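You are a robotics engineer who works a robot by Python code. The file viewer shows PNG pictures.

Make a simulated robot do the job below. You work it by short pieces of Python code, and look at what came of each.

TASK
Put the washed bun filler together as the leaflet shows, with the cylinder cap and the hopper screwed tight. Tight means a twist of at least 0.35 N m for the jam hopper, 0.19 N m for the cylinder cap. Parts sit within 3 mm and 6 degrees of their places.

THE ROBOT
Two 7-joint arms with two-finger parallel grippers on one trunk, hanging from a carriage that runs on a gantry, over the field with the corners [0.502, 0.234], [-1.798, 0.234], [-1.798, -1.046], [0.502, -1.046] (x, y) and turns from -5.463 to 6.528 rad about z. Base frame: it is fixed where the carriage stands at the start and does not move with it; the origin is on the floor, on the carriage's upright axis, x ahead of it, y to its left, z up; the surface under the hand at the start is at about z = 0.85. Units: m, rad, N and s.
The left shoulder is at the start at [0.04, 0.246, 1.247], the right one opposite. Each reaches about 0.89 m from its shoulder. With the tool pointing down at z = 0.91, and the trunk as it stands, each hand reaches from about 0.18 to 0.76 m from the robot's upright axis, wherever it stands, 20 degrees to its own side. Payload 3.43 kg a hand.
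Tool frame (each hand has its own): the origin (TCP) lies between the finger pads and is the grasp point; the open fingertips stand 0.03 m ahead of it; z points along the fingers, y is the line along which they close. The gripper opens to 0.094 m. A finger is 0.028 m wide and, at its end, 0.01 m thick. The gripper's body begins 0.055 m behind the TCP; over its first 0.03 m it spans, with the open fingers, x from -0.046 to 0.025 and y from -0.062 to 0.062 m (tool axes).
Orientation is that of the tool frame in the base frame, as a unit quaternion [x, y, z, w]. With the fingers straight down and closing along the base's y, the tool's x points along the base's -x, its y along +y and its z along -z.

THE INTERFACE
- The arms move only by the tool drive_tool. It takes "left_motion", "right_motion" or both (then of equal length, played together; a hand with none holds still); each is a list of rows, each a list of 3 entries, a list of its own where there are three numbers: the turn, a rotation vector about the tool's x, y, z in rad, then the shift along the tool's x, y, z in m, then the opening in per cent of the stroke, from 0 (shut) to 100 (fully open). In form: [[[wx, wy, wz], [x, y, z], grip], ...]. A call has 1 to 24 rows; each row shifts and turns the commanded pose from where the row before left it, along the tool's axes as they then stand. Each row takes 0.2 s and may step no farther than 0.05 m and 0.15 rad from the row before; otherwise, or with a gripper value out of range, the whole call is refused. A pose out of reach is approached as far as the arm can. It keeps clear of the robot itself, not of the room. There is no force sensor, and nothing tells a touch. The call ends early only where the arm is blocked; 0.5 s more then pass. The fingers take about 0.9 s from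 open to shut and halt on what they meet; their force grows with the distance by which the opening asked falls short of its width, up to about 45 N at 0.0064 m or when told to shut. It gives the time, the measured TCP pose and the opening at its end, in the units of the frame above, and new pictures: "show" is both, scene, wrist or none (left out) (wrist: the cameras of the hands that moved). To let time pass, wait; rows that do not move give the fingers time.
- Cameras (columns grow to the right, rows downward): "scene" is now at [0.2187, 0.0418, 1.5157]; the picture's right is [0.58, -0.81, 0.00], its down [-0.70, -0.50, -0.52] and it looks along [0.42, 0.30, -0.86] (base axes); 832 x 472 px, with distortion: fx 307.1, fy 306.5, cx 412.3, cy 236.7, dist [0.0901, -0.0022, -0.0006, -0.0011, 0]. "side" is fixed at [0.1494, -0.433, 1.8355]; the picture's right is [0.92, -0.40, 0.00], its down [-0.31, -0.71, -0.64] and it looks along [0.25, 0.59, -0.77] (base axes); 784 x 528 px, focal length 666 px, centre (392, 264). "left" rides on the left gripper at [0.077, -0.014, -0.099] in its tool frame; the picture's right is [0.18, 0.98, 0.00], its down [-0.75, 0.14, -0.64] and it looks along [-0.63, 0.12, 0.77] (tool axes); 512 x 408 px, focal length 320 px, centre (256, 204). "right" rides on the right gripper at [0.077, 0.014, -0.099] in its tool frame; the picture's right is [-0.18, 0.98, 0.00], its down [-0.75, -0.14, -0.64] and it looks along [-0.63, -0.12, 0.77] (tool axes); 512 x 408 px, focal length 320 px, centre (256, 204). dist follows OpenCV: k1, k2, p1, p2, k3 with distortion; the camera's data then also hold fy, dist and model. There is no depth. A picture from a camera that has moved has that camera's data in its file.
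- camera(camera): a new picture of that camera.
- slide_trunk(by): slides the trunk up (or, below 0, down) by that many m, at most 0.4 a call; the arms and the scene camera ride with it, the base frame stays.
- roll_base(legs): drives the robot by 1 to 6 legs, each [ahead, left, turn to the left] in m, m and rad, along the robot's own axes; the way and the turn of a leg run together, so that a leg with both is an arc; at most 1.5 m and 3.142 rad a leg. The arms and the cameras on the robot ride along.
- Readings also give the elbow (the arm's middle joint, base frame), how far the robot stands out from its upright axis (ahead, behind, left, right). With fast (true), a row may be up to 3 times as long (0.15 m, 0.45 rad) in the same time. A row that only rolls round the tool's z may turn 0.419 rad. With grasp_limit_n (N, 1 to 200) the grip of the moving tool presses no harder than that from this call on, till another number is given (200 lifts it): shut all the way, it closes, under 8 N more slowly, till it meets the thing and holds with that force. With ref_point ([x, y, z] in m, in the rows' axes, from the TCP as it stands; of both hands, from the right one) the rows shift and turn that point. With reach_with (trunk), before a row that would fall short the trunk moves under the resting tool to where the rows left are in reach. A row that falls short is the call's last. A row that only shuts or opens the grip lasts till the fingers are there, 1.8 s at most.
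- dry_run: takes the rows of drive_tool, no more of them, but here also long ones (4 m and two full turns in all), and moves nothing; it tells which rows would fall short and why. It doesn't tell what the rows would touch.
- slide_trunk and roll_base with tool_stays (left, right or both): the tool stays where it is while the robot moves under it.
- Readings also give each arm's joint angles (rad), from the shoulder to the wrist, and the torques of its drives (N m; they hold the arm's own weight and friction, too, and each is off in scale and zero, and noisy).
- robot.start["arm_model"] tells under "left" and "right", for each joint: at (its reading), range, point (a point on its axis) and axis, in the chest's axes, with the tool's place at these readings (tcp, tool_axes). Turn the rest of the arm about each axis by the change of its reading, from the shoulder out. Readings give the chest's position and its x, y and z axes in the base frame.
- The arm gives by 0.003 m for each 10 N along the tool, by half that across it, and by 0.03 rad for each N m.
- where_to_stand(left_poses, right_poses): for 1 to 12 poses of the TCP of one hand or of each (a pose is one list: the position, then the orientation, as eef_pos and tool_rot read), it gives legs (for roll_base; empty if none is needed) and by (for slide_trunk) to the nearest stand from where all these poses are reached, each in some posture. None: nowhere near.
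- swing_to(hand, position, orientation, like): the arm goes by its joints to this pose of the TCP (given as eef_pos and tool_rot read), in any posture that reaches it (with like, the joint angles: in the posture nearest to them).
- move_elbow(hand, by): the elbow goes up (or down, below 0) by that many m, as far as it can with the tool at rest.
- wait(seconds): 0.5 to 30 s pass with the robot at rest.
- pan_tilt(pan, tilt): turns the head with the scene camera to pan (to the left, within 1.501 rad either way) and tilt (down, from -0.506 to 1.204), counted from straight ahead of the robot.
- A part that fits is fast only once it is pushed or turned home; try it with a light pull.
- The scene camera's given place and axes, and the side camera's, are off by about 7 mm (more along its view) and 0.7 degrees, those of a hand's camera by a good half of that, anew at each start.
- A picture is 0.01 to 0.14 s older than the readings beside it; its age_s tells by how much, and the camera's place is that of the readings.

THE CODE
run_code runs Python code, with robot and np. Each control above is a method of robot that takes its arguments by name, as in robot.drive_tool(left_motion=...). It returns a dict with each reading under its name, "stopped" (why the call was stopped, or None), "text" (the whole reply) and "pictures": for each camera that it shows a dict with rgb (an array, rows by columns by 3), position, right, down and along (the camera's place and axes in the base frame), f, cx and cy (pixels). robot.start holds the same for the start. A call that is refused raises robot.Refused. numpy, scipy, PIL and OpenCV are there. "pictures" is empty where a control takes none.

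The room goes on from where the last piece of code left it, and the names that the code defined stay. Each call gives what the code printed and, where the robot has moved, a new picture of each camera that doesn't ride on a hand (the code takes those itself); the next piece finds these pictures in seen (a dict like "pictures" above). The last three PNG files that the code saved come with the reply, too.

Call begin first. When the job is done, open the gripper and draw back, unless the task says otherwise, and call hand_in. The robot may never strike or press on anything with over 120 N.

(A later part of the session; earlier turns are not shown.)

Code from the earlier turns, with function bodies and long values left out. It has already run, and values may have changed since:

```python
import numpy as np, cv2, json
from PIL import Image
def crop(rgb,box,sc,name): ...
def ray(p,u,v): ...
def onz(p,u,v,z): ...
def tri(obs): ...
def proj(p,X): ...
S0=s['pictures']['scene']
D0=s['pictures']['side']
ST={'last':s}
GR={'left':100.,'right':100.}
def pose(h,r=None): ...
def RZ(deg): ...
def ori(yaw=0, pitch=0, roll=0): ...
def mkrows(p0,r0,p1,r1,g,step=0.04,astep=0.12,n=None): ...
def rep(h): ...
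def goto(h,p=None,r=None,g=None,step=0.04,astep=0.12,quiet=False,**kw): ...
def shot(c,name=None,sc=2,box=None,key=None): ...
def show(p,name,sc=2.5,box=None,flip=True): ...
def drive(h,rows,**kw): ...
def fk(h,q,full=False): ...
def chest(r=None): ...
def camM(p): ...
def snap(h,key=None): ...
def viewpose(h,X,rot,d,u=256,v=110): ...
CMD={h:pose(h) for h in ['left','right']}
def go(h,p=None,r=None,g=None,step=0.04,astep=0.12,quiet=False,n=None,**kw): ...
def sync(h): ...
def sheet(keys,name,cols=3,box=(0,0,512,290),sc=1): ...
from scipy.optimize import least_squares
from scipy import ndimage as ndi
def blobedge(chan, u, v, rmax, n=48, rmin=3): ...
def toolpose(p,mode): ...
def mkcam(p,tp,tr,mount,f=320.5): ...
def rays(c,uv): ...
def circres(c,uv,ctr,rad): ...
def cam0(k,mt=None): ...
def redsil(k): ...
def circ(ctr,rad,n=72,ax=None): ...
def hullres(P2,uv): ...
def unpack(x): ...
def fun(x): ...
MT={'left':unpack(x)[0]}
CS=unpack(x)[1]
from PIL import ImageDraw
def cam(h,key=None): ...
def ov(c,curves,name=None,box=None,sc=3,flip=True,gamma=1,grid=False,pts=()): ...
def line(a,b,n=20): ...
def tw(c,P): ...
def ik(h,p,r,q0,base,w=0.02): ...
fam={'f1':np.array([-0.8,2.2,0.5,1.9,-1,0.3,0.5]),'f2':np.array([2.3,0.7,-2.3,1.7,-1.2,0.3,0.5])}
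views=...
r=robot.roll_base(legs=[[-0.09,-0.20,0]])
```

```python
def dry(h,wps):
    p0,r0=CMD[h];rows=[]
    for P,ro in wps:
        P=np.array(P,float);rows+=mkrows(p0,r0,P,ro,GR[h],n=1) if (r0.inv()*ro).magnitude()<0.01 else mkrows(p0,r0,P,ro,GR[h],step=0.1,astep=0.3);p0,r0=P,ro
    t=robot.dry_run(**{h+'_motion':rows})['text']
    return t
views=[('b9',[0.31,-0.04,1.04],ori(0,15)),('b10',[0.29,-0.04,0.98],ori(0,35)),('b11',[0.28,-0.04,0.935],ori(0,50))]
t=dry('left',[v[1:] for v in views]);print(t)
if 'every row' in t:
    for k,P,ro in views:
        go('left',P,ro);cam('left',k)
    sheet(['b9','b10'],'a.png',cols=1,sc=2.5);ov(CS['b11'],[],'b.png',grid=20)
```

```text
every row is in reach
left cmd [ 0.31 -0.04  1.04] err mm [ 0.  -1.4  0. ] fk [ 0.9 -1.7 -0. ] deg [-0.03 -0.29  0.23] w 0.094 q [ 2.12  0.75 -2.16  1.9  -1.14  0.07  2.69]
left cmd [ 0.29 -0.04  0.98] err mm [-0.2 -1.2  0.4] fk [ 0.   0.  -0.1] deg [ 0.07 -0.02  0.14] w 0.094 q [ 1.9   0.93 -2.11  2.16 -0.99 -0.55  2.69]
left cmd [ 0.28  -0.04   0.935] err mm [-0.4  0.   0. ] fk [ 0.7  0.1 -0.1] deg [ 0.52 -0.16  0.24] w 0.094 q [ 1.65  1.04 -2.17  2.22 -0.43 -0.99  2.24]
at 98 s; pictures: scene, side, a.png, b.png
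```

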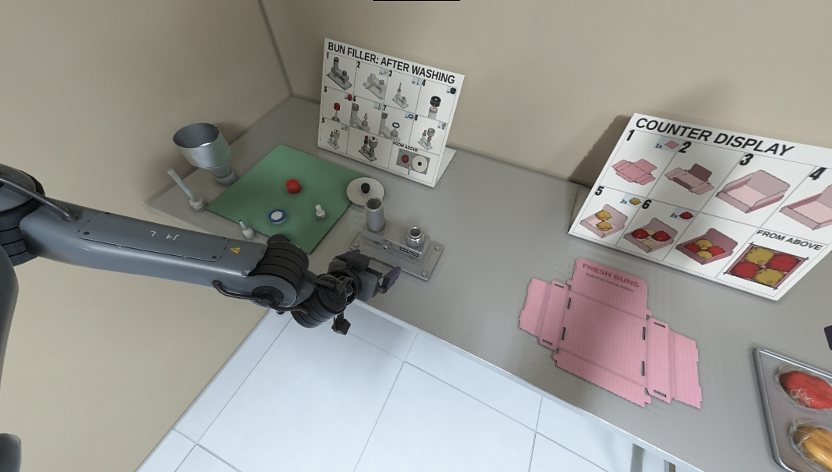

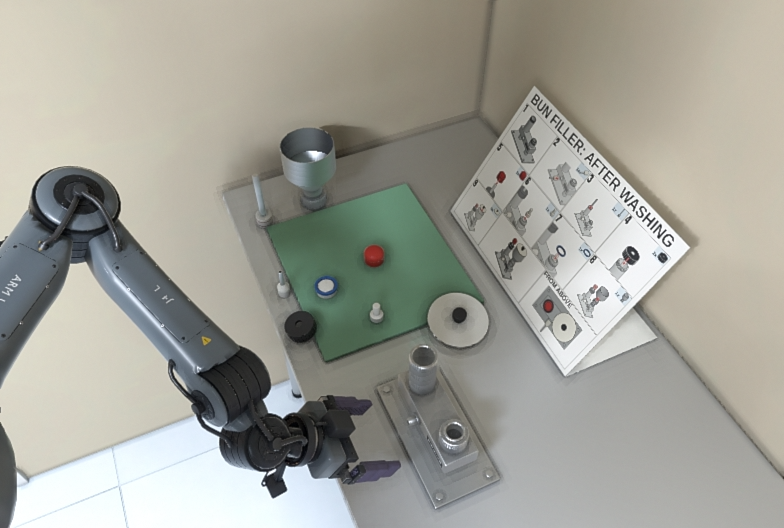

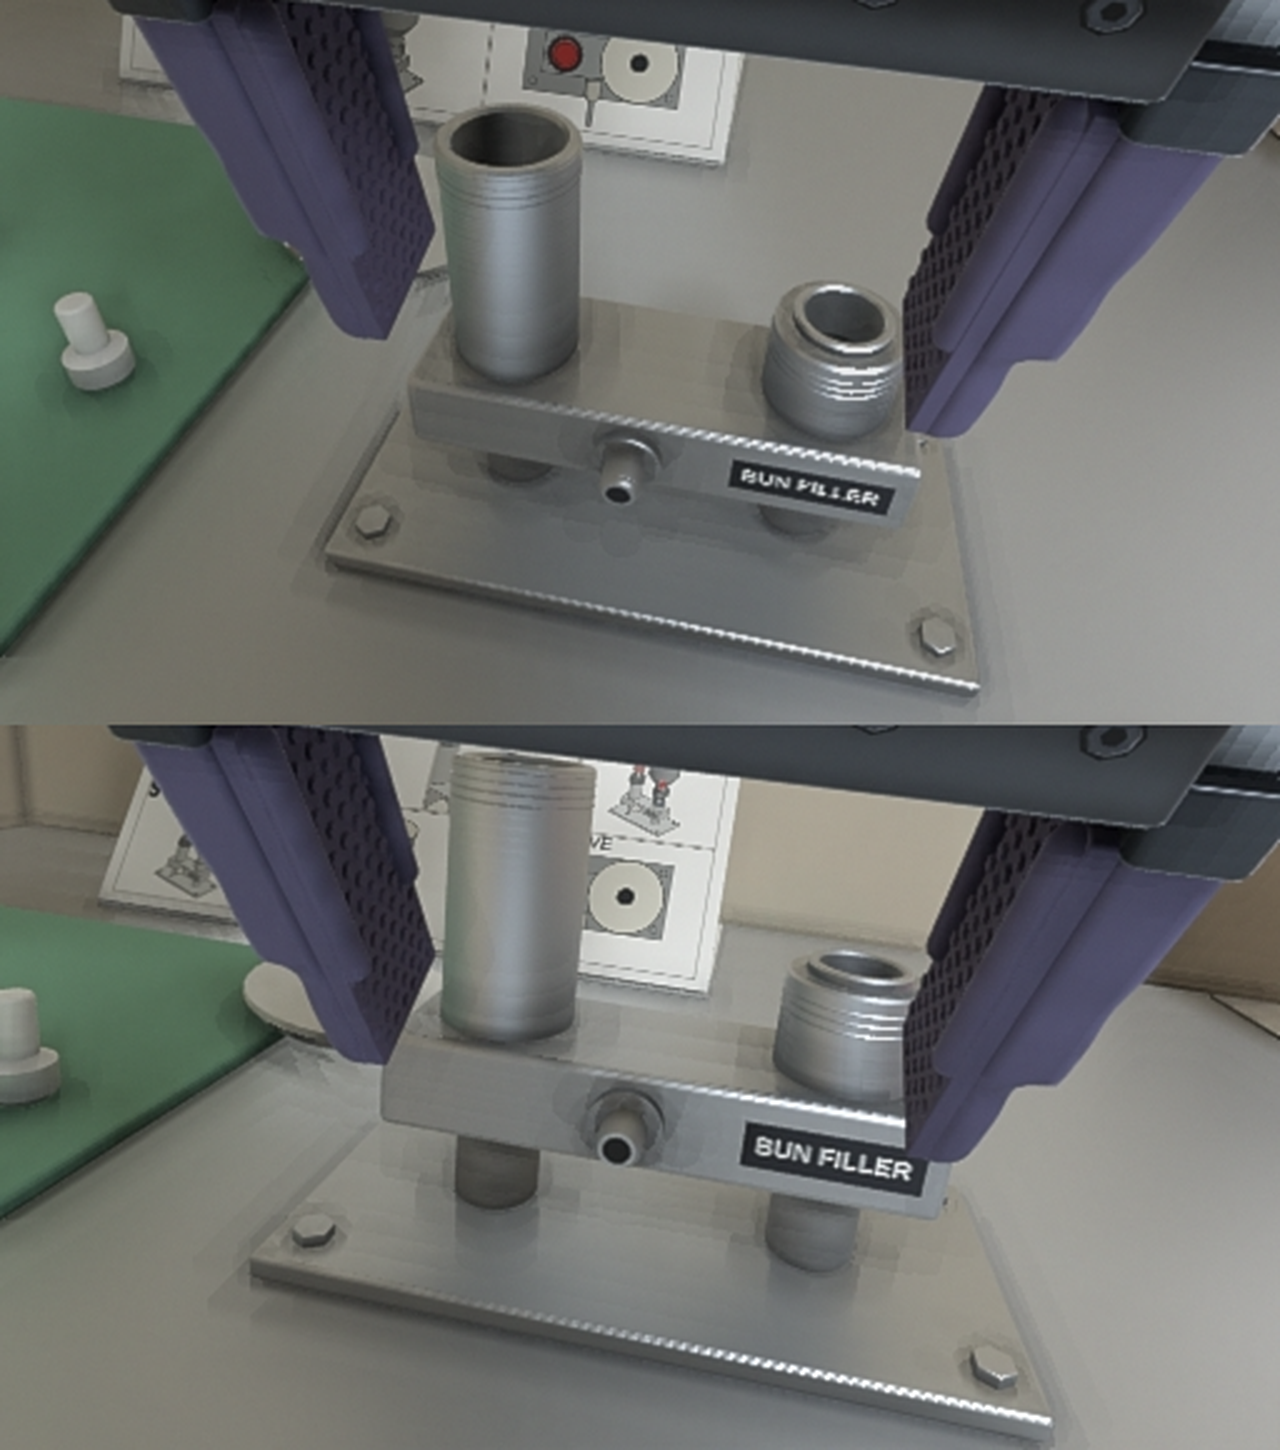

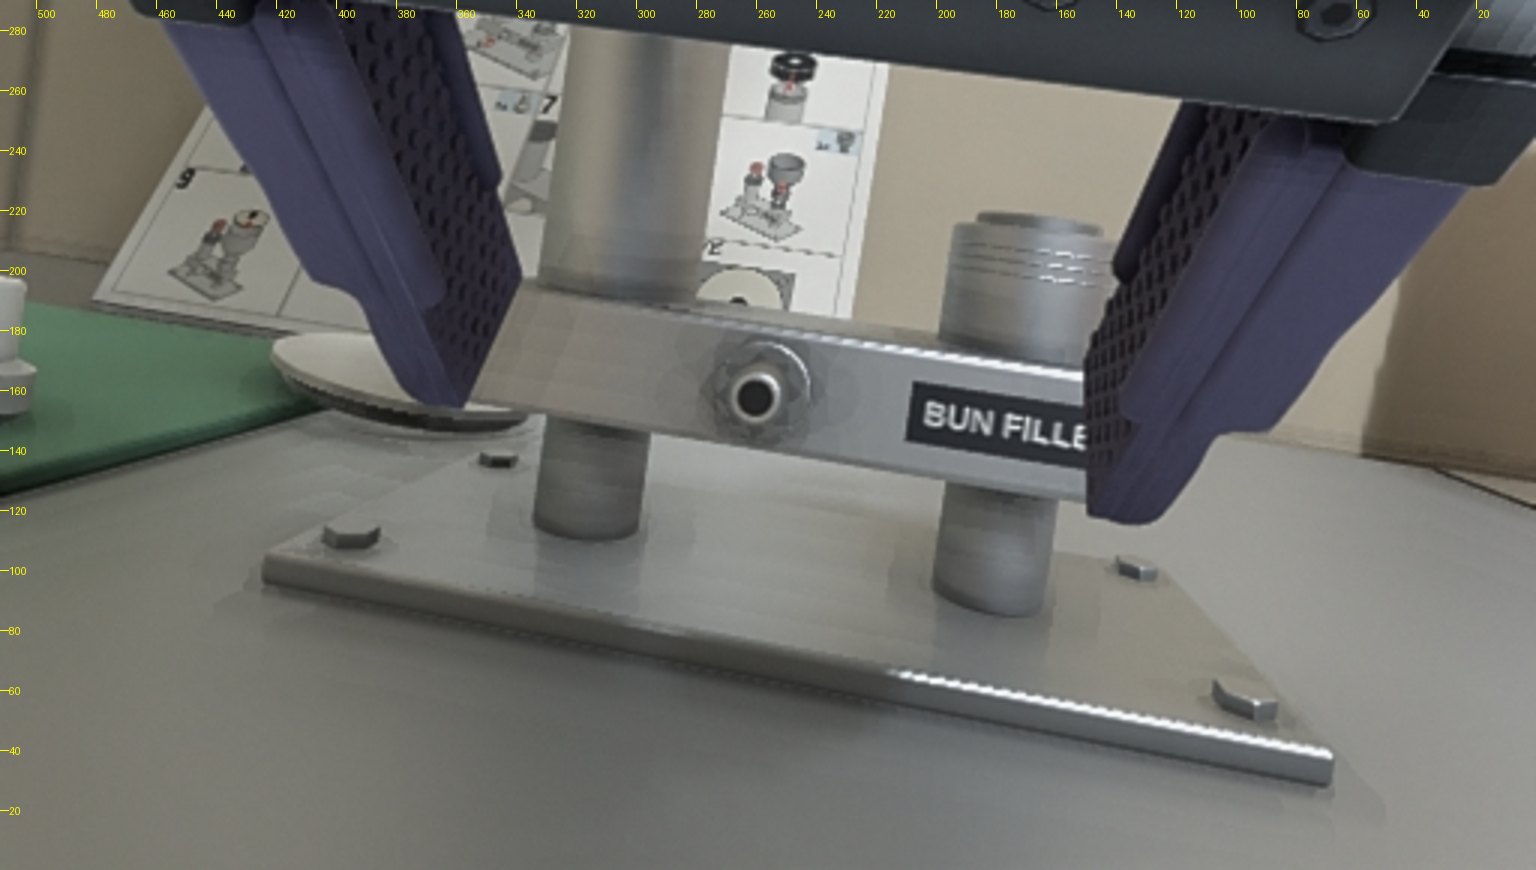

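```python
def U(x,y,sc,oy=0,ox=0): return (512-(x-ox)/sc,290-(y-oy)/sc)
sp,e=tri([(CS['b11'],*U(755,398,3)),(CS['b10'],*U(617,1150,2.5,725)),(CS['b9'],*U(619,493,2.5)),(CS['b1'],*U(762,597,2.5)),(CS['b2'],*U(474,1196,2.5,725))]);print('spigot',sp,e)
cy,e=tri([(CS['b1'],*U(651,319,2.5)),(CS['b3'],*U(433,246,1.6)),(CS['b6'],*U(1254,710,1.6,464,819)),(CS['b7'],*U(443,1006,1.6,928)),(CS['b8'],*U(1244,1104,1.6,928,819)),(CS['b9'],*U(509,137,2.5))]);print('cyl',cy,e)
il,e=tri([(CS['b2'],*U(667,1057,2.5,725)),(CS['b3'],*U(457,125,1.6)),(CS['b4'],*U(1255,222,1.6,0,819)),(CS['b5'],*U(385,693,1.6,464)),(CS['b7'],*U(403,1243,1.6,928)),(CS['b9'],*U(845,314,2.5))]);print('inlet',il,e)
print('plate corner bottom',tri([(CS['b11'],*U(1331,786,3)),(CS['b10'],*U(1051,1440,2.5,725)),(CS['b9'],*U(978,697,2.5))]))
print('plate corner top R',tri([(CS['b11'],*U(1332,756,3)),(CS['b10'],*U(1052,1421,2.5,725)),(CS['b9'],*U(979,686,2.5)),(CS['b2'],*U(800,1308,2.5,725))]))
print('plate corner top L',tri([(CS['b11'],*U(264,560,3)),(CS['b10'],*U(252,1262,2.5,725)),(CS['b9'],*U(326,551,2.5)),(CS['b2'],*U(257,1205,2.5,725))]))
def edgepts(c,P,Pout,w=4,sign=0,gam=None,chan=None):
    # P: 3D curve pts, Pout: pts displaced outward. find the strongest edge along the image normal
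    g=c['rgb'].astype(float).mean(2) if chan is None else chan(c['rgb'].astype(float))
    uv=proj(c,P);t=np.roll(uv,-1,0)-np.roll(uv,1,0);n=np.stack([t[:,1],-t[:,0]],1);n/=np.linalg.norm(n,axis=1)[:,None]
    n*=np.sign(((proj(c,Pout)-uv)*n).sum(1))[:,None]
    ss=np.arange(-w,w+.01,.1);out=[];st=[]
    for q,m in zip(uv,n):
        xy=q+ss[:,None]*m-.5;val=ndi.map_coordinates(g,[xy[:,1],xy[:,0]],order=1,mode='nearest')
        d=ndi.gaussian_filter1d(val,6,order=1,mode='nearest')*10;d=np.abs(d) if sign==0 else d*sign
        k=np.argmax(d);out.append(q+ss[k]*m);st.append(d[k] if 2<k<len(ss)-3 else 0)
    return np.array(out),np.array(st)
def fitcirc(ks,ctr,rad,sign=0,w=3,thr=3,it=2,fixz=False,chan=None,fixr=False,ret=False):
    x=np.r_[ctr,rad]
    for _ in range(it):
        E={}
        for k in ks:
            e,st=edgepts(CS[k],circ(x[:3],x[3],48),circ(x[:3],x[3]+.001,48),w,sign,chan=chan);E[k]=e[st>thr]
        def f(y): return np.concatenate([hullres(proj(CS[k],circ(y[:3],y[3],120)),E[k]) for k in ks]+[[(y[2]-ctr[2])*(1e5 if fixz else 0),(y[3]-rad)*(1e5 if fixr else 0)]])
        so=least_squares(f,x,x_scale=.001,loss='soft_l1',f_scale=.7,diff_step=1e-5);x=so.x
    print('circle',x,'rms',np.sqrt(np.mean(so.fun**2)).round(2),len(so.fun))
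    return (x,E) if ret else x
def tiles(ks,X,curves,name,r=45,sc=5,cols=3,gamma=1,E=None):
    ims=[]
    for k in ks:
        u,v=proj(CS[k],X)[0].astype(int);im=ov(CS[k],curves,None,(u-r,v-r,u+r,v+r),sc,gamma=gamma,pts=E[k] if E else ());ImageDraw.Draw(im).text((3,3),k,fill='yellow');ims.append(np.array(im))
    while len(ims)%cols:ims.append(ims[0]*0)
    Image.fromarray(np.vstack([np.hstack(ims[i:i+cols]) for i in range(0,len(ims),cols)])).save(name)
kc=['b1','b3','b6','b7','b8','b9'];ki=['b2','b3','b4','b5','b7','b9']
CY=fitcirc(kc,cy,0.0165,sign=1);IL=fitcirc(ki,il,0.012,sign=1)
tiles(kc,CY[:3],[circ(CY[:3],CY[3],36),circ(CY[:3],0.021,36)],'a.png')
tiles(ki,IL[:3],[circ(IL[:3],IL[3],36),circ(IL[:3],0.0155,36),circ(IL[:3]-[0,0,.004],0.021,36)],'b.png')
```

```text
spigot [ 0.3525 -0.0313  0.9039] [0.0007, 0.0004, 0.0013, 0.0001, 0.0005]
cyl [0.3969 0.0145 0.9963] [0.0019, 0.0011, 0.0015, 0.0013, 0.0006, 0.0019]
inlet [ 0.3967 -0.0909  0.9499] [0.0008, 0.0002, 0.0024, 0.0004, 0.0006, 0.0024]
plate corner bottom (array([ 0.3432, -0.1517,  0.8496]), [0.0015, 0.0005, 0.0014])
plate corner top R (array([ 0.3431, -0.1504,  0.8555]), [0.0009, 0.0005, 0.0013, 0.0005])
plate corner top L (array([0.3419, 0.0677, 0.8547]), [0.0004, 0.0007, 0.0011, 0.0006])
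circle [0.3965 0.0145 0.9958 0.017 ] rms 1.23 288
circle [ 0.3965 -0.0911  0.9496  0.0124] rms 1.21 290
at 98 s; pictures: a.png, b.png
```

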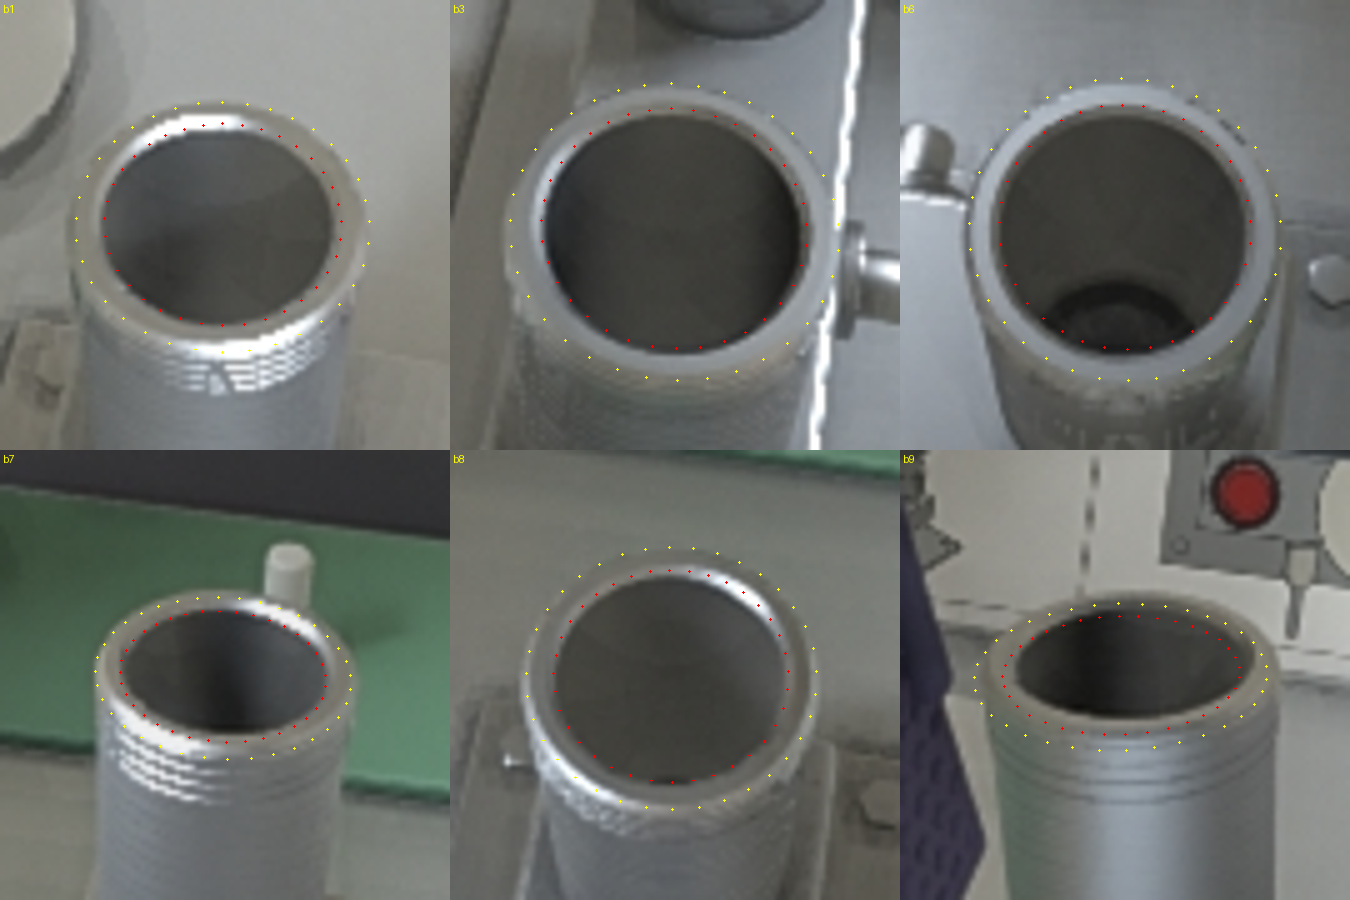

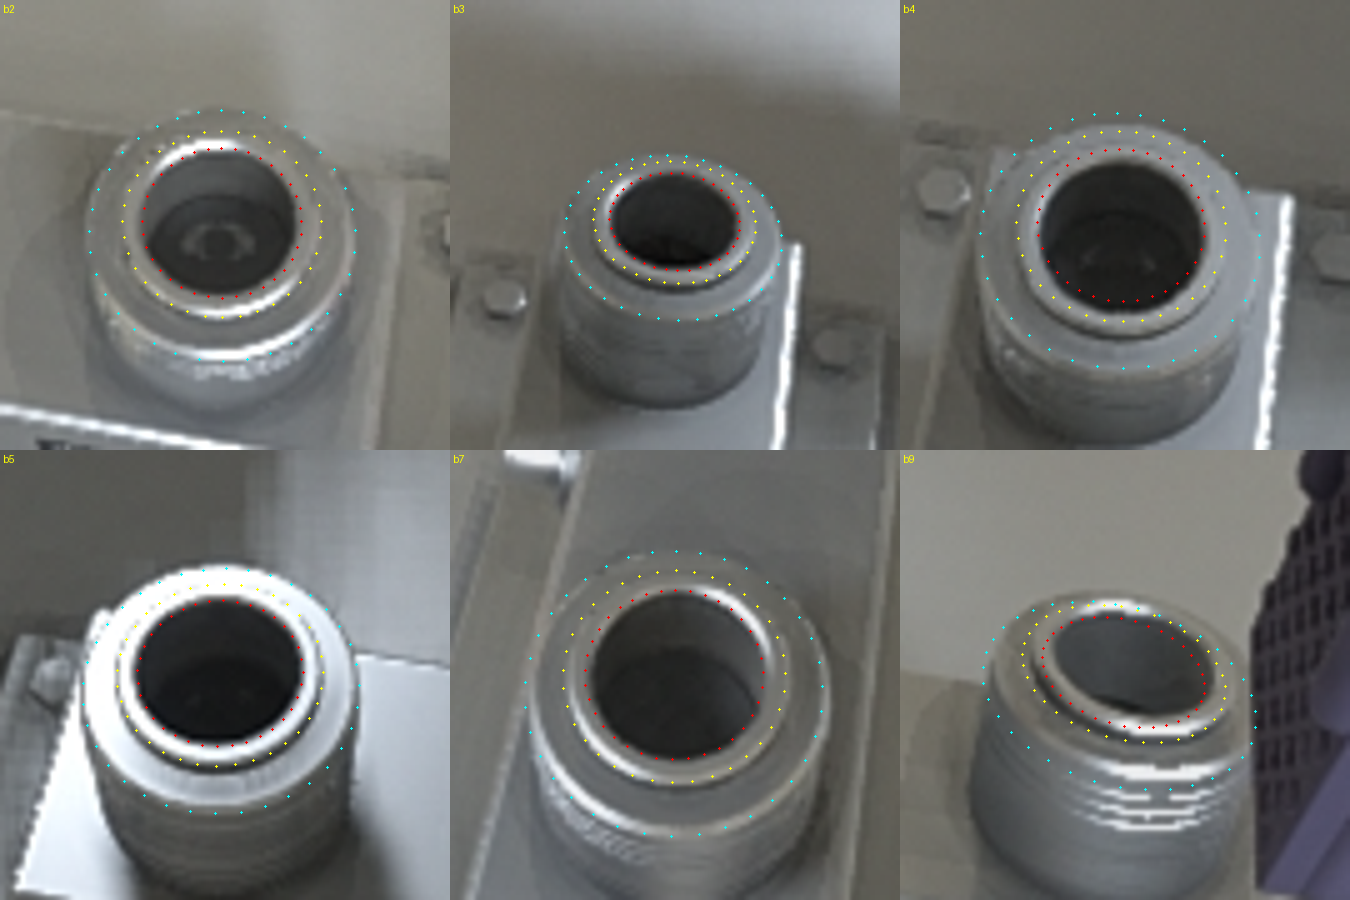

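```python
views=[('p0',[0.19,0.05,0.95],ori(0,50)),('p1',[0.185,0.24,0.92],ori(0,50)),('p2',[0.185,0.32,0.92],ori(0,52)),('p3',[0.17,0.42,0.97],ori(25,50))]
t=dry('left',[v[1:] for v in views]);print(t)
if 'every row' in t:
    for k,P,ro in views:
        go('left',P,ro);cam('left',k)
    ov(CS['p1'],[],'a.png',grid=20);ov(CS['p2'],[],'b.png',grid=20);ov(CS['p3'],[],'c.png',grid=20)
```

```text
every row is in reach
left cmd [0.19 0.05 0.95] err mm [ 1.7 -3.4 -1. ] fk [ 1.8 -1.9 -0.2] deg [-0.15 -0.16  0.06] w 0.094 q [ 1.52  1.61 -2.17  2.45 -0.07 -0.85  1.6 ]
left cmd [0.185 0.24  0.92 ] err mm [-1.4  0.7  1.8] fk [-0.5 -0.1  1.9] deg [-0.21 -0.16 -0.1 ] w 0.094 q [ 1.45  1.9  -2.05  2.08 -0.12 -0.23  1.45]
left cmd [0.185 0.32  0.92 ] err mm [0.4 2.8 0.5] fk [-0.1  2.8  0.2] deg [0.1  0.05 0.05] w 0.094 q [ 1.44  1.91 -2.03  1.86 -0.1  -0.    1.42]
left cmd [0.17 0.42 0.97] err mm [-0.3 -0.4  0.2] fk [-0.8  0.2  0.1] deg [-0.07 -0.31  0.16] w 0.094 q [ 1.48  1.97 -1.85  1.82 -0.35 -0.25  1.71]
at 103 s; pictures: scene, side, a.png, b.png, c.png
```

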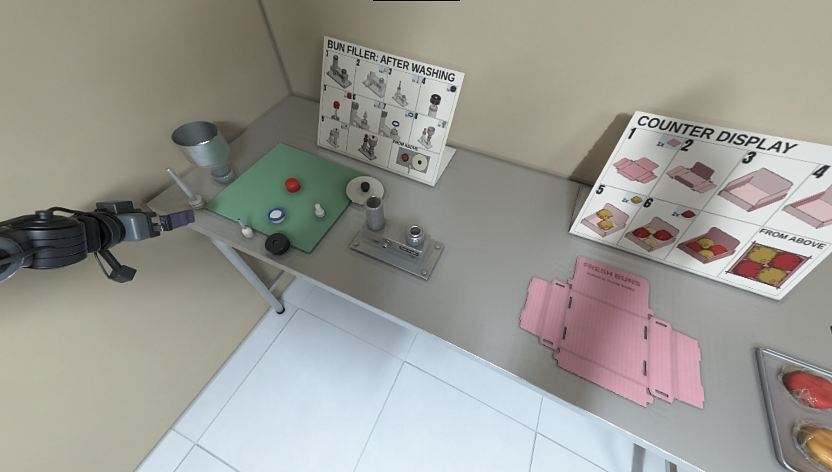

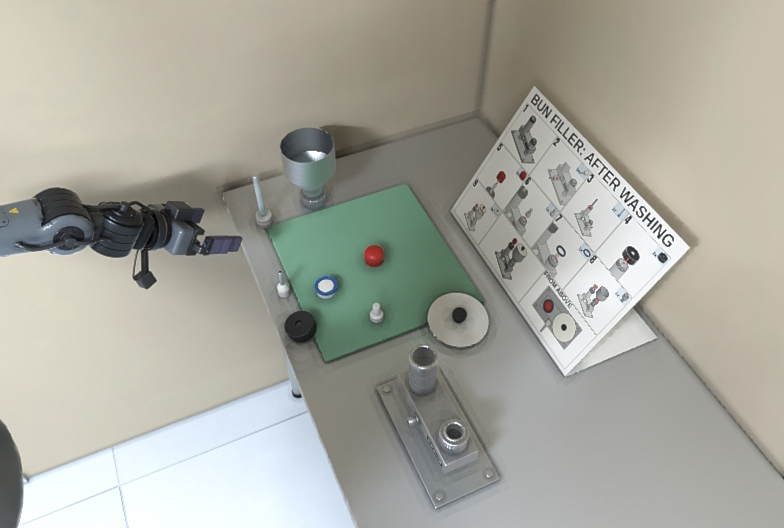

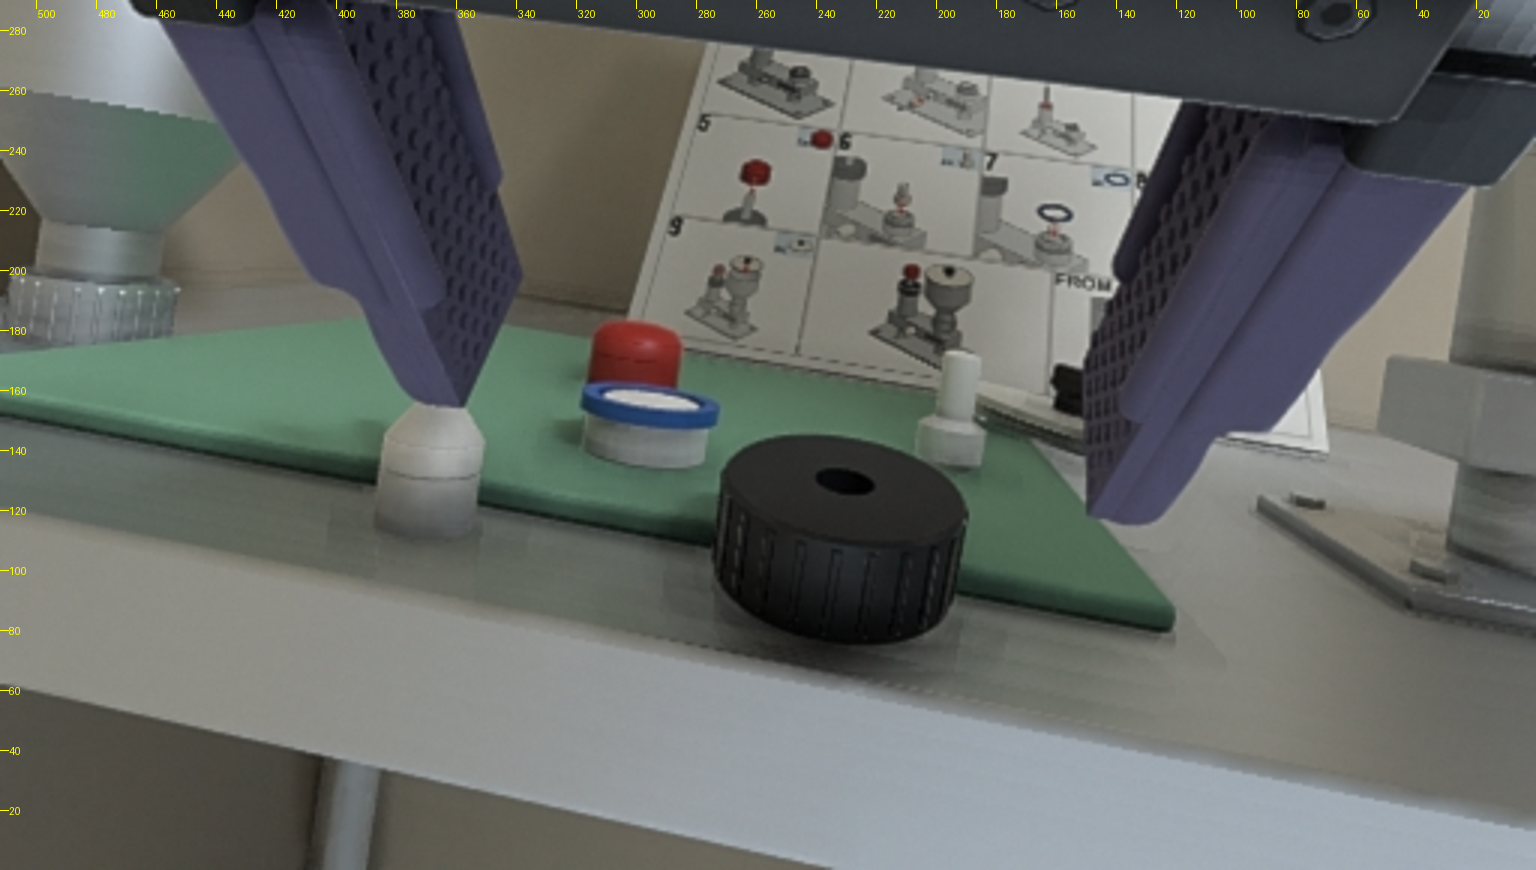

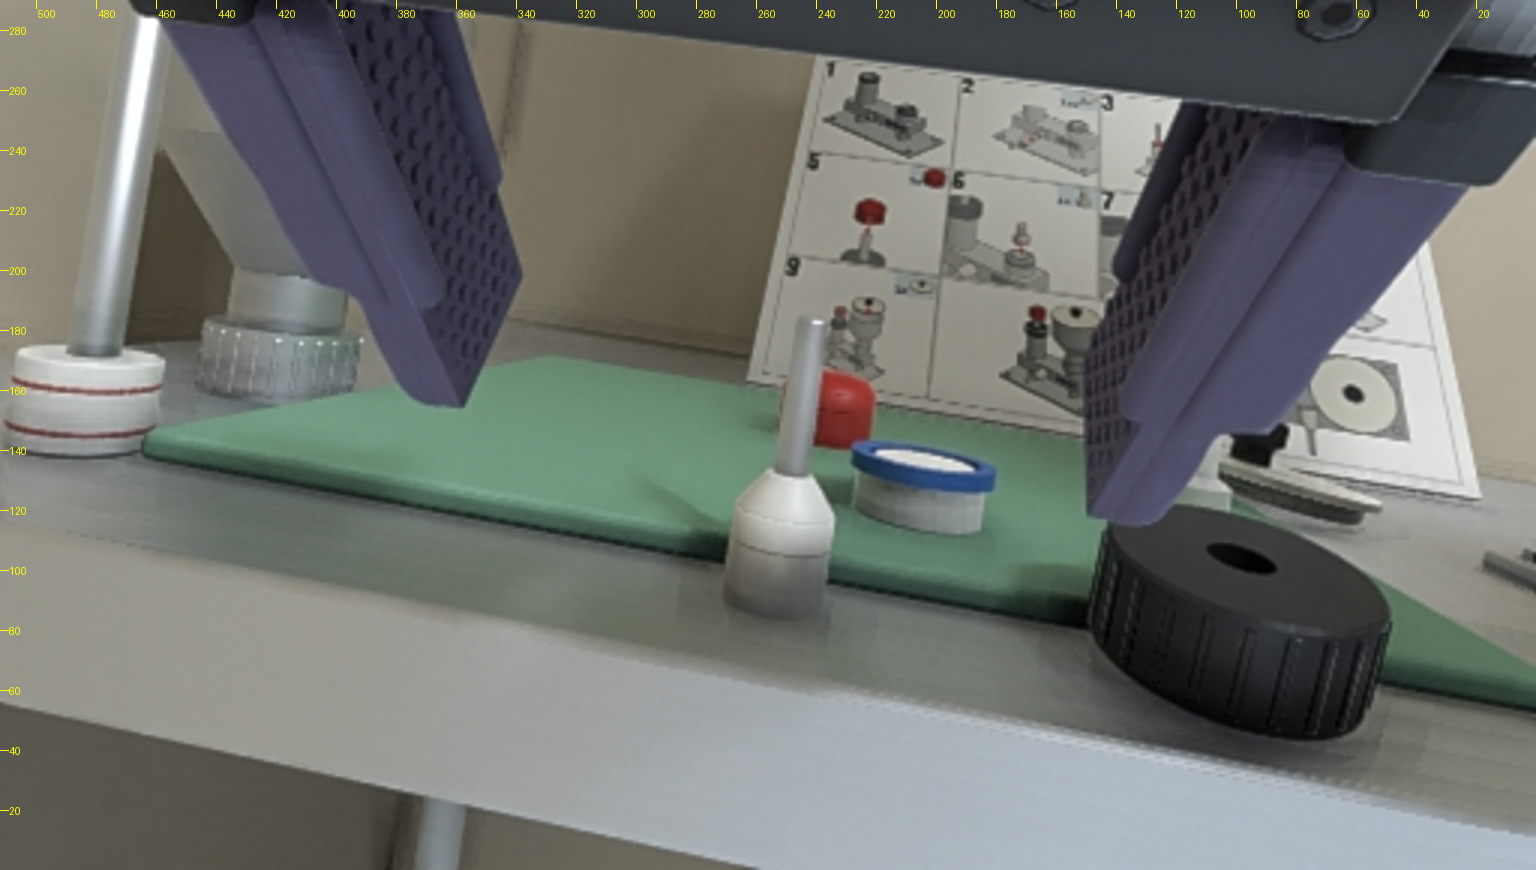

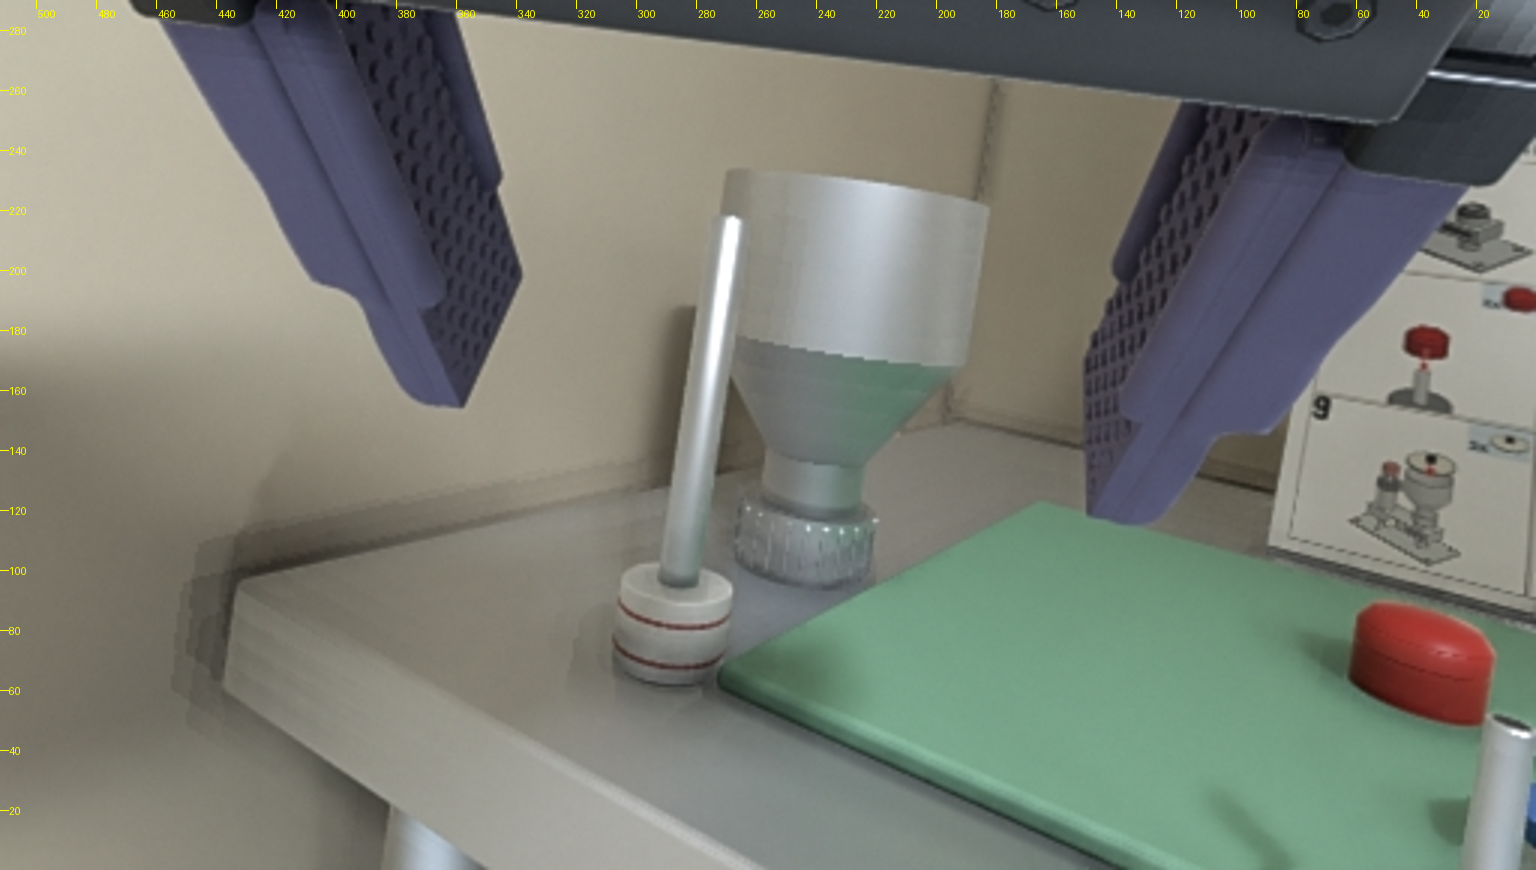

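```python
def rz(c,uv,xy):
    o,d=ray(c,*uv);t=((np.array(xy[:2])-o[:2])@d[:2])/(d[:2]@d[:2]);X=o+t*d
    v=X[:2]-xy[:2];return round(1e3*float(d[0]*v[1]-d[1]*v[0])/np.linalg.norm(d[:2]),1),round(float(X[2]),4)
def prof(k,xy,pts,sc=3):
    print(k,[rz(CS[k],U(x,y,sc),np.array(xy)) for x,y in pts])
print('nozzle');prof('p2',[0.2641,0.3226],[(799,319),(824,321),(777,470),(812,474),(734,508),(835,518),(724,595),(828,603)])
rod,e=tri([(CS['p3'],*U(730,216,3)),(D0,256,177),(S0,238,234)]);print(rod,e)
ph,e=tri([(CS['p3'],*U(679,582,3)),(CS['p2'],*U(95,353,3)),(CS['c17'],*U(1076-1024,833-580,1))]);print('piston head top',ph,e)
prof('p3',ph,[(718,217),(744,219),(660,578),(698,582),(620,580),(733,591),(613,655),(723,668)])
hp,e=tri([(CS['p3'],*U(812,502,3)),(CS['p2'],*U(286,322,3)),(CS['p1'],*U(98,273,3)),(CS['c10'],*U(850-512,51,1))]);print('hopper',hp,e)
prof('p3',hp,[(727,173),(989,207),(968,358),(765,454),(865,462),(738,505),(878,515),(734,560),(873,570)])
cp,e=tri([(CS['p1'],*U(845,481,3)),(CS['p2'],*U(1242,558,3)),(CS['c5'],*U(1298-1024,329-290,1)),(CS['c8'],*U(1131-1024,729-580,1)),(CS['c2'],*U(1450-1024,166,1))]);print('cap',cp,e)
prof('p1',cp,[(720,476),(969,510),(815,479),(875,484),(713,565),(957,600)])
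print('ring');prof('p2',[0.337,0.2889],[(852,448),(852,466),(996,469),(995,485),(854,505),(982,522)])
prof('p1',[0.337,0.2889],[(582,389),(582,405),(718,406),(717,421),(584,449),(706,457)])
print('red');prof('p1',[0.4487,0.3222],[(591,345),(682,349),(635,323),(602,326)])
vl,e=tri([(CS['p1'],*U(962,353,3)),(CS['c1'],*U(1428,440,3)),(CS['c18'],*U(308,1029-870,1)),(CS['c11'],*U(1052-1024,230,1)),(CS['c12'],*U(69,428-290,1)),(CS['c13'],*U(733-512,377-290,1))]);print('valve',vl,e)
prof('p1',vl,[(944,355),(981,357),(939,415),(918,424),(985,430),(917,455),(982,462)])
lk_,e=tri([(CS['b1'],*U(476,186,2.5)),(cam0('v1',MT['left']),*U(1350,785-30,3)),(D0,459,312)]);print('lid knob',lk_,e)
```

```text
nozzle
p2 [(np.float64(2.3), 0.9097), (np.float64(-3.1), 0.91), (np.float64(2.3), 0.8766), (np.float64(-5.4), 0.8769), (np.float64(10.3), 0.8671), (np.float64(-11.6), 0.8684), (np.float64(9.7), 0.8482), (np.float64(-12.8), 0.8503)]
[0.2839 0.511  0.98  ] [0.0032, 0.0024, 0.0026]
piston head top [0.285  0.5097 0.8727] [0.0023, 0.0019, 0.0042]
p3 [(np.float64(2.5), 0.9775), (np.float64(-5.0), 0.978), (np.float64(3.6), 0.8719), (np.float64(-7.4), 0.8723), (np.float64(14.9), 0.8701), (np.float64(-17.8), 0.8713), (np.float64(13.7), 0.8483), (np.float64(-18.3), 0.8488)]
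hopper [0.3946 0.5246 0.8739] [0.0006, 0.0014, 0.0007, 0.0026]
p3 [(np.float64(52.4), 0.9974), (np.float64(-50.0), 0.9989), (np.float64(-50.8), 0.9407), (np.float64(21.3), 0.8903), (np.float64(-17.9), 0.8937), (np.float64(28.9), 0.8689), (np.float64(-26.0), 0.8743), (np.float64(27.2), 0.8471), (np.float64(-27.3), 0.8528)]
cap [0.2636 0.2277 0.8747] [0.0003, 0.0003, 0.0006, 0.0006, 0.0009]
p1 [(np.float64(27.1), 0.8721), (np.float64(-26.8), 0.8742), (np.float64(6.5), 0.8743), (np.float64(-6.4), 0.8755), (np.float64(25.7), 0.8526), (np.float64(-27.1), 0.8551)]
ring
p2 [(np.float64(20.7), 0.8723), (np.float64(20.0), 0.8671), (np.float64(-20.4), 0.8736), (np.float64(-20.8), 0.8691), (np.float64(17.8), 0.8561), (np.float64(-18.7), 0.8581)]
p1 [(np.float64(20.6), 0.873), (np.float64(19.9), 0.8682), (np.float64(-20.3), 0.8733), (np.float64(-20.7), 0.8688), (np.float64(17.4), 0.8552), (np.float64(-19.0), 0.8575)]
red
p1 [(np.float64(19.0), 0.8717), (np.float64(-18.8), 0.8751), (np.float64(2.3), 0.8832), (np.float64(15.7), 0.8801)]
valve [0.3977 0.1937 0.894 ] [0.0022, 0.001, 0.0014, 0.0006, 0.0006, 0.0016]
p1 [(np.float64(6.5), 0.8944), (np.float64(-6.2), 0.8959), (np.float64(5.1), 0.8732), (np.float64(11.8), 0.8688), (np.float64(-11.3), 0.871), (np.float64(10.5), 0.8579), (np.float64(-11.9), 0.8598)]
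lid knob [0.5192 0.1305 0.8944] [0.0059, 0.0034, 0.0058]
at 103 s; pictures: none, as the robot has not moved
```

```python
def rz(c,uv,xy):
    o,d=ray(c,*uv);t=((np.array(xy[:2])-o[:2])@d[:2])/(d[:2]@d[:2]);X=o+t*d
    v=X[:2]-xy[:2];return round(float(1e3*(d[0]*v[1]-d[1]*v[0])/np.linalg.norm(d[:2])),1),round(float(X[2]),4)
NZ=np.array([0.2641,0.3222,0.85])
Rn=ori(-180,-40)
Pn=NZ+[0,0,0.003]-Rn.apply([-0.014,0,0.03]);print(Pn)
wps=[([0.19,0.30,1.06],ori(0,25)),([0.22,0.30,1.06],ori(-90,0)),([0.22,0.31,1.03],ori(-175,-30)),(Pn+[-0.01,0,0.07],Rn),(Pn,Rn)]
t=dry('left',wps);print(t)
if 'every row' in t:
    for P,ro in wps[:-1]: go('left',P,ro,g=60)
    c=cam('left','n1')
    def nozzle(base,ax): 
        ax=np.array(ax,float);return [circ(base+ax*z,r,24,ax) for z,r in[(0,.011),(.018,.011),(.06,.003)]]
    ov(c,nozzle(NZ,[0,0,1]),'a.png')
```

```text
[0.2555 0.3222 0.885 ]
every row is in reach
left cmd [0.19 0.3  1.06] err mm [-0.1  0.1  1.8] fk [-1.9  1.4  1.7] deg [-0.19 -0.07  0.31] w 0.056 q [ 1.46  1.75 -1.28  1.85 -1.3   0.02  1.69]
left cmd [0.22 0.3  1.06] err mm [ 0.1  0.  -0.5] fk [0.4 0.5 0.4] deg [-0.08  0.08 -0.08] w 0.056 q [-0.47  2.17  0.08  1.52 -1.12  0.55  0.25]
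left cmd [0.22 0.31 1.03] err mm [1.  0.9 2. ] fk [1.3 0.2 1.7] deg [-0.07 -0.16 -0.28] w 0.056 q [ 0.11  2.07 -0.58  1.88 -0.49  0.15 -1.13]
left cmd [0.2455 0.3222 0.955 ] err mm [1.3 1.2 1.5] fk [2.  0.3 2. ] deg [ 0.15  0.01 -0.07] w 0.056 q [ 0.07  1.86 -0.69  1.76 -0.23  0.05 -1.35]
at 114 s; pictures: scene, side, a.png
```

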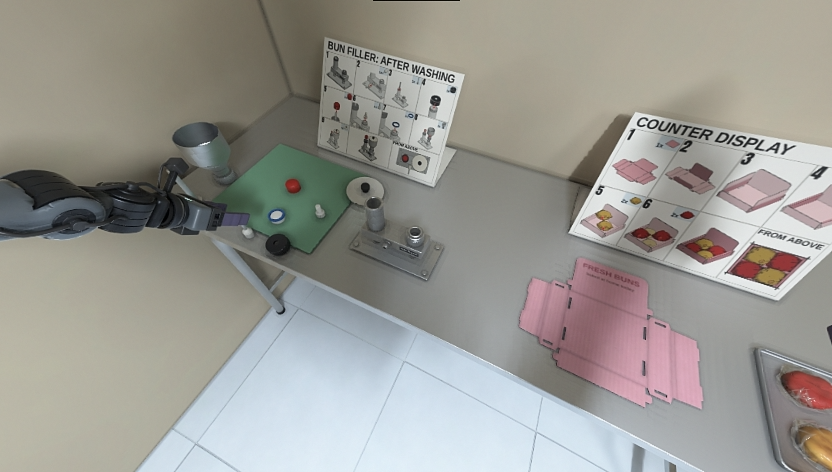

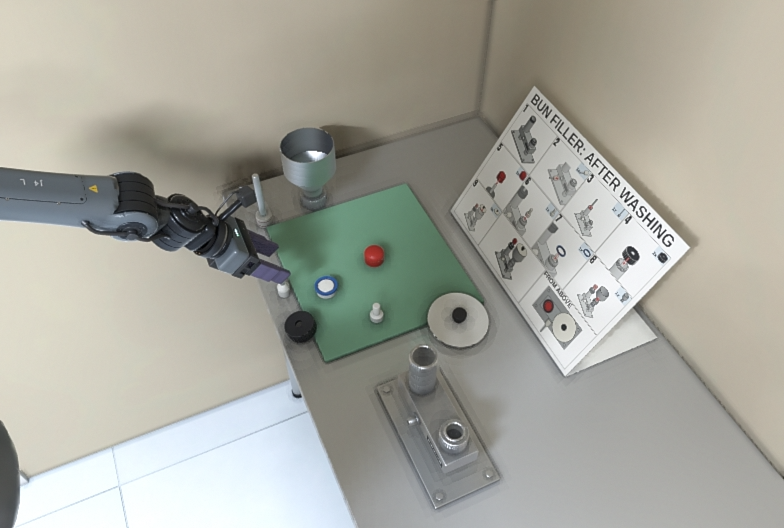

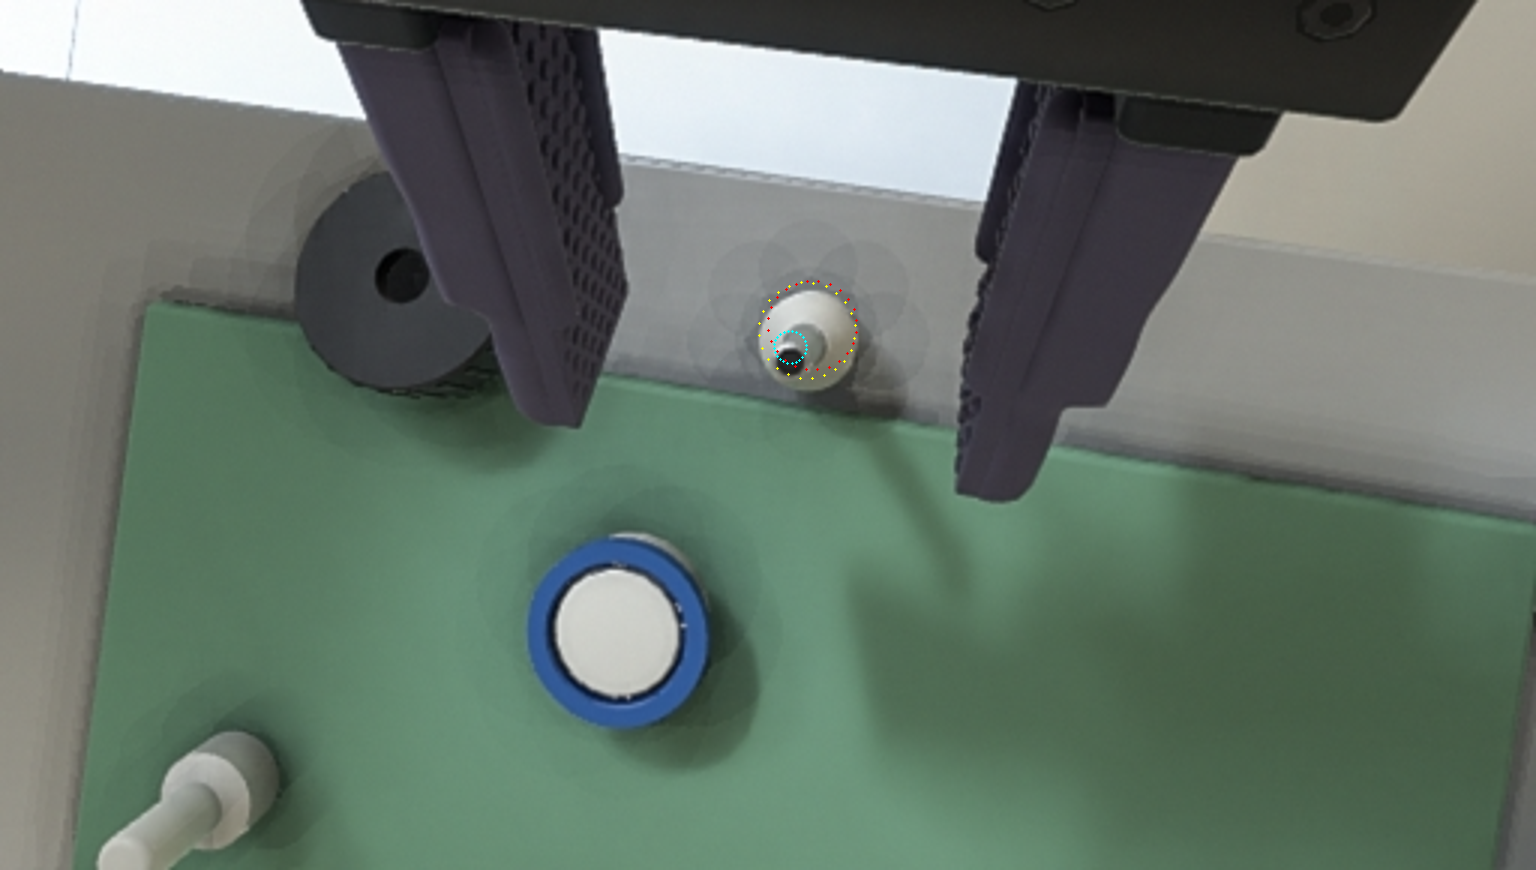

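```python
def dark(c,u,v,r=8,thr=25):
    g=c['rgb'].astype(float).mean(2);iu,iv=int(u),int(v);pa=g[iv-r:iv+r+1,iu-r:iu+r+1]
    lo=pa[r-2:r+3,r-2:r+3].min();lab,n=ndi.label(pa<lo+thr);l=lab[r,r];ys,xs=np.nonzero(lab==l)
    return np.array([iu-r+xs.mean()+.5,iv-r+ys.mean()+.5])
def cmdcam(c):
    # same picture, but placed by the commanded pose
    return mkcam(c,c['cmd'][0],c['cmd'][1],MT[c['raw']['hand']])
c=CS['n1'];uv=dark(c,*U(790,361,3));print(onz(c,*uv,0.909),onz(cmdcam(c),*uv,0.909))
go('left',Pn+[0.0,0,0.025],Rn,g=50)
c=cam('left','n2');ov(c,nozzle(NZ,[0,0,1]),'a.png')
```

```text
[0.2671 0.3226 0.909 ] [0.2652 0.3219 0.909 ]
left cmd [0.2555 0.3222 0.91  ] err mm [1.1 1.2 1.7] fk [ 1.4 -0.6  0.6] deg [ 0.15  0.01 -0.07] w 0.047 q [ 0.02  1.71 -0.62  1.67 -0.26  0.01 -1.46]
at 115 s; pictures: scene, side, a.png
```

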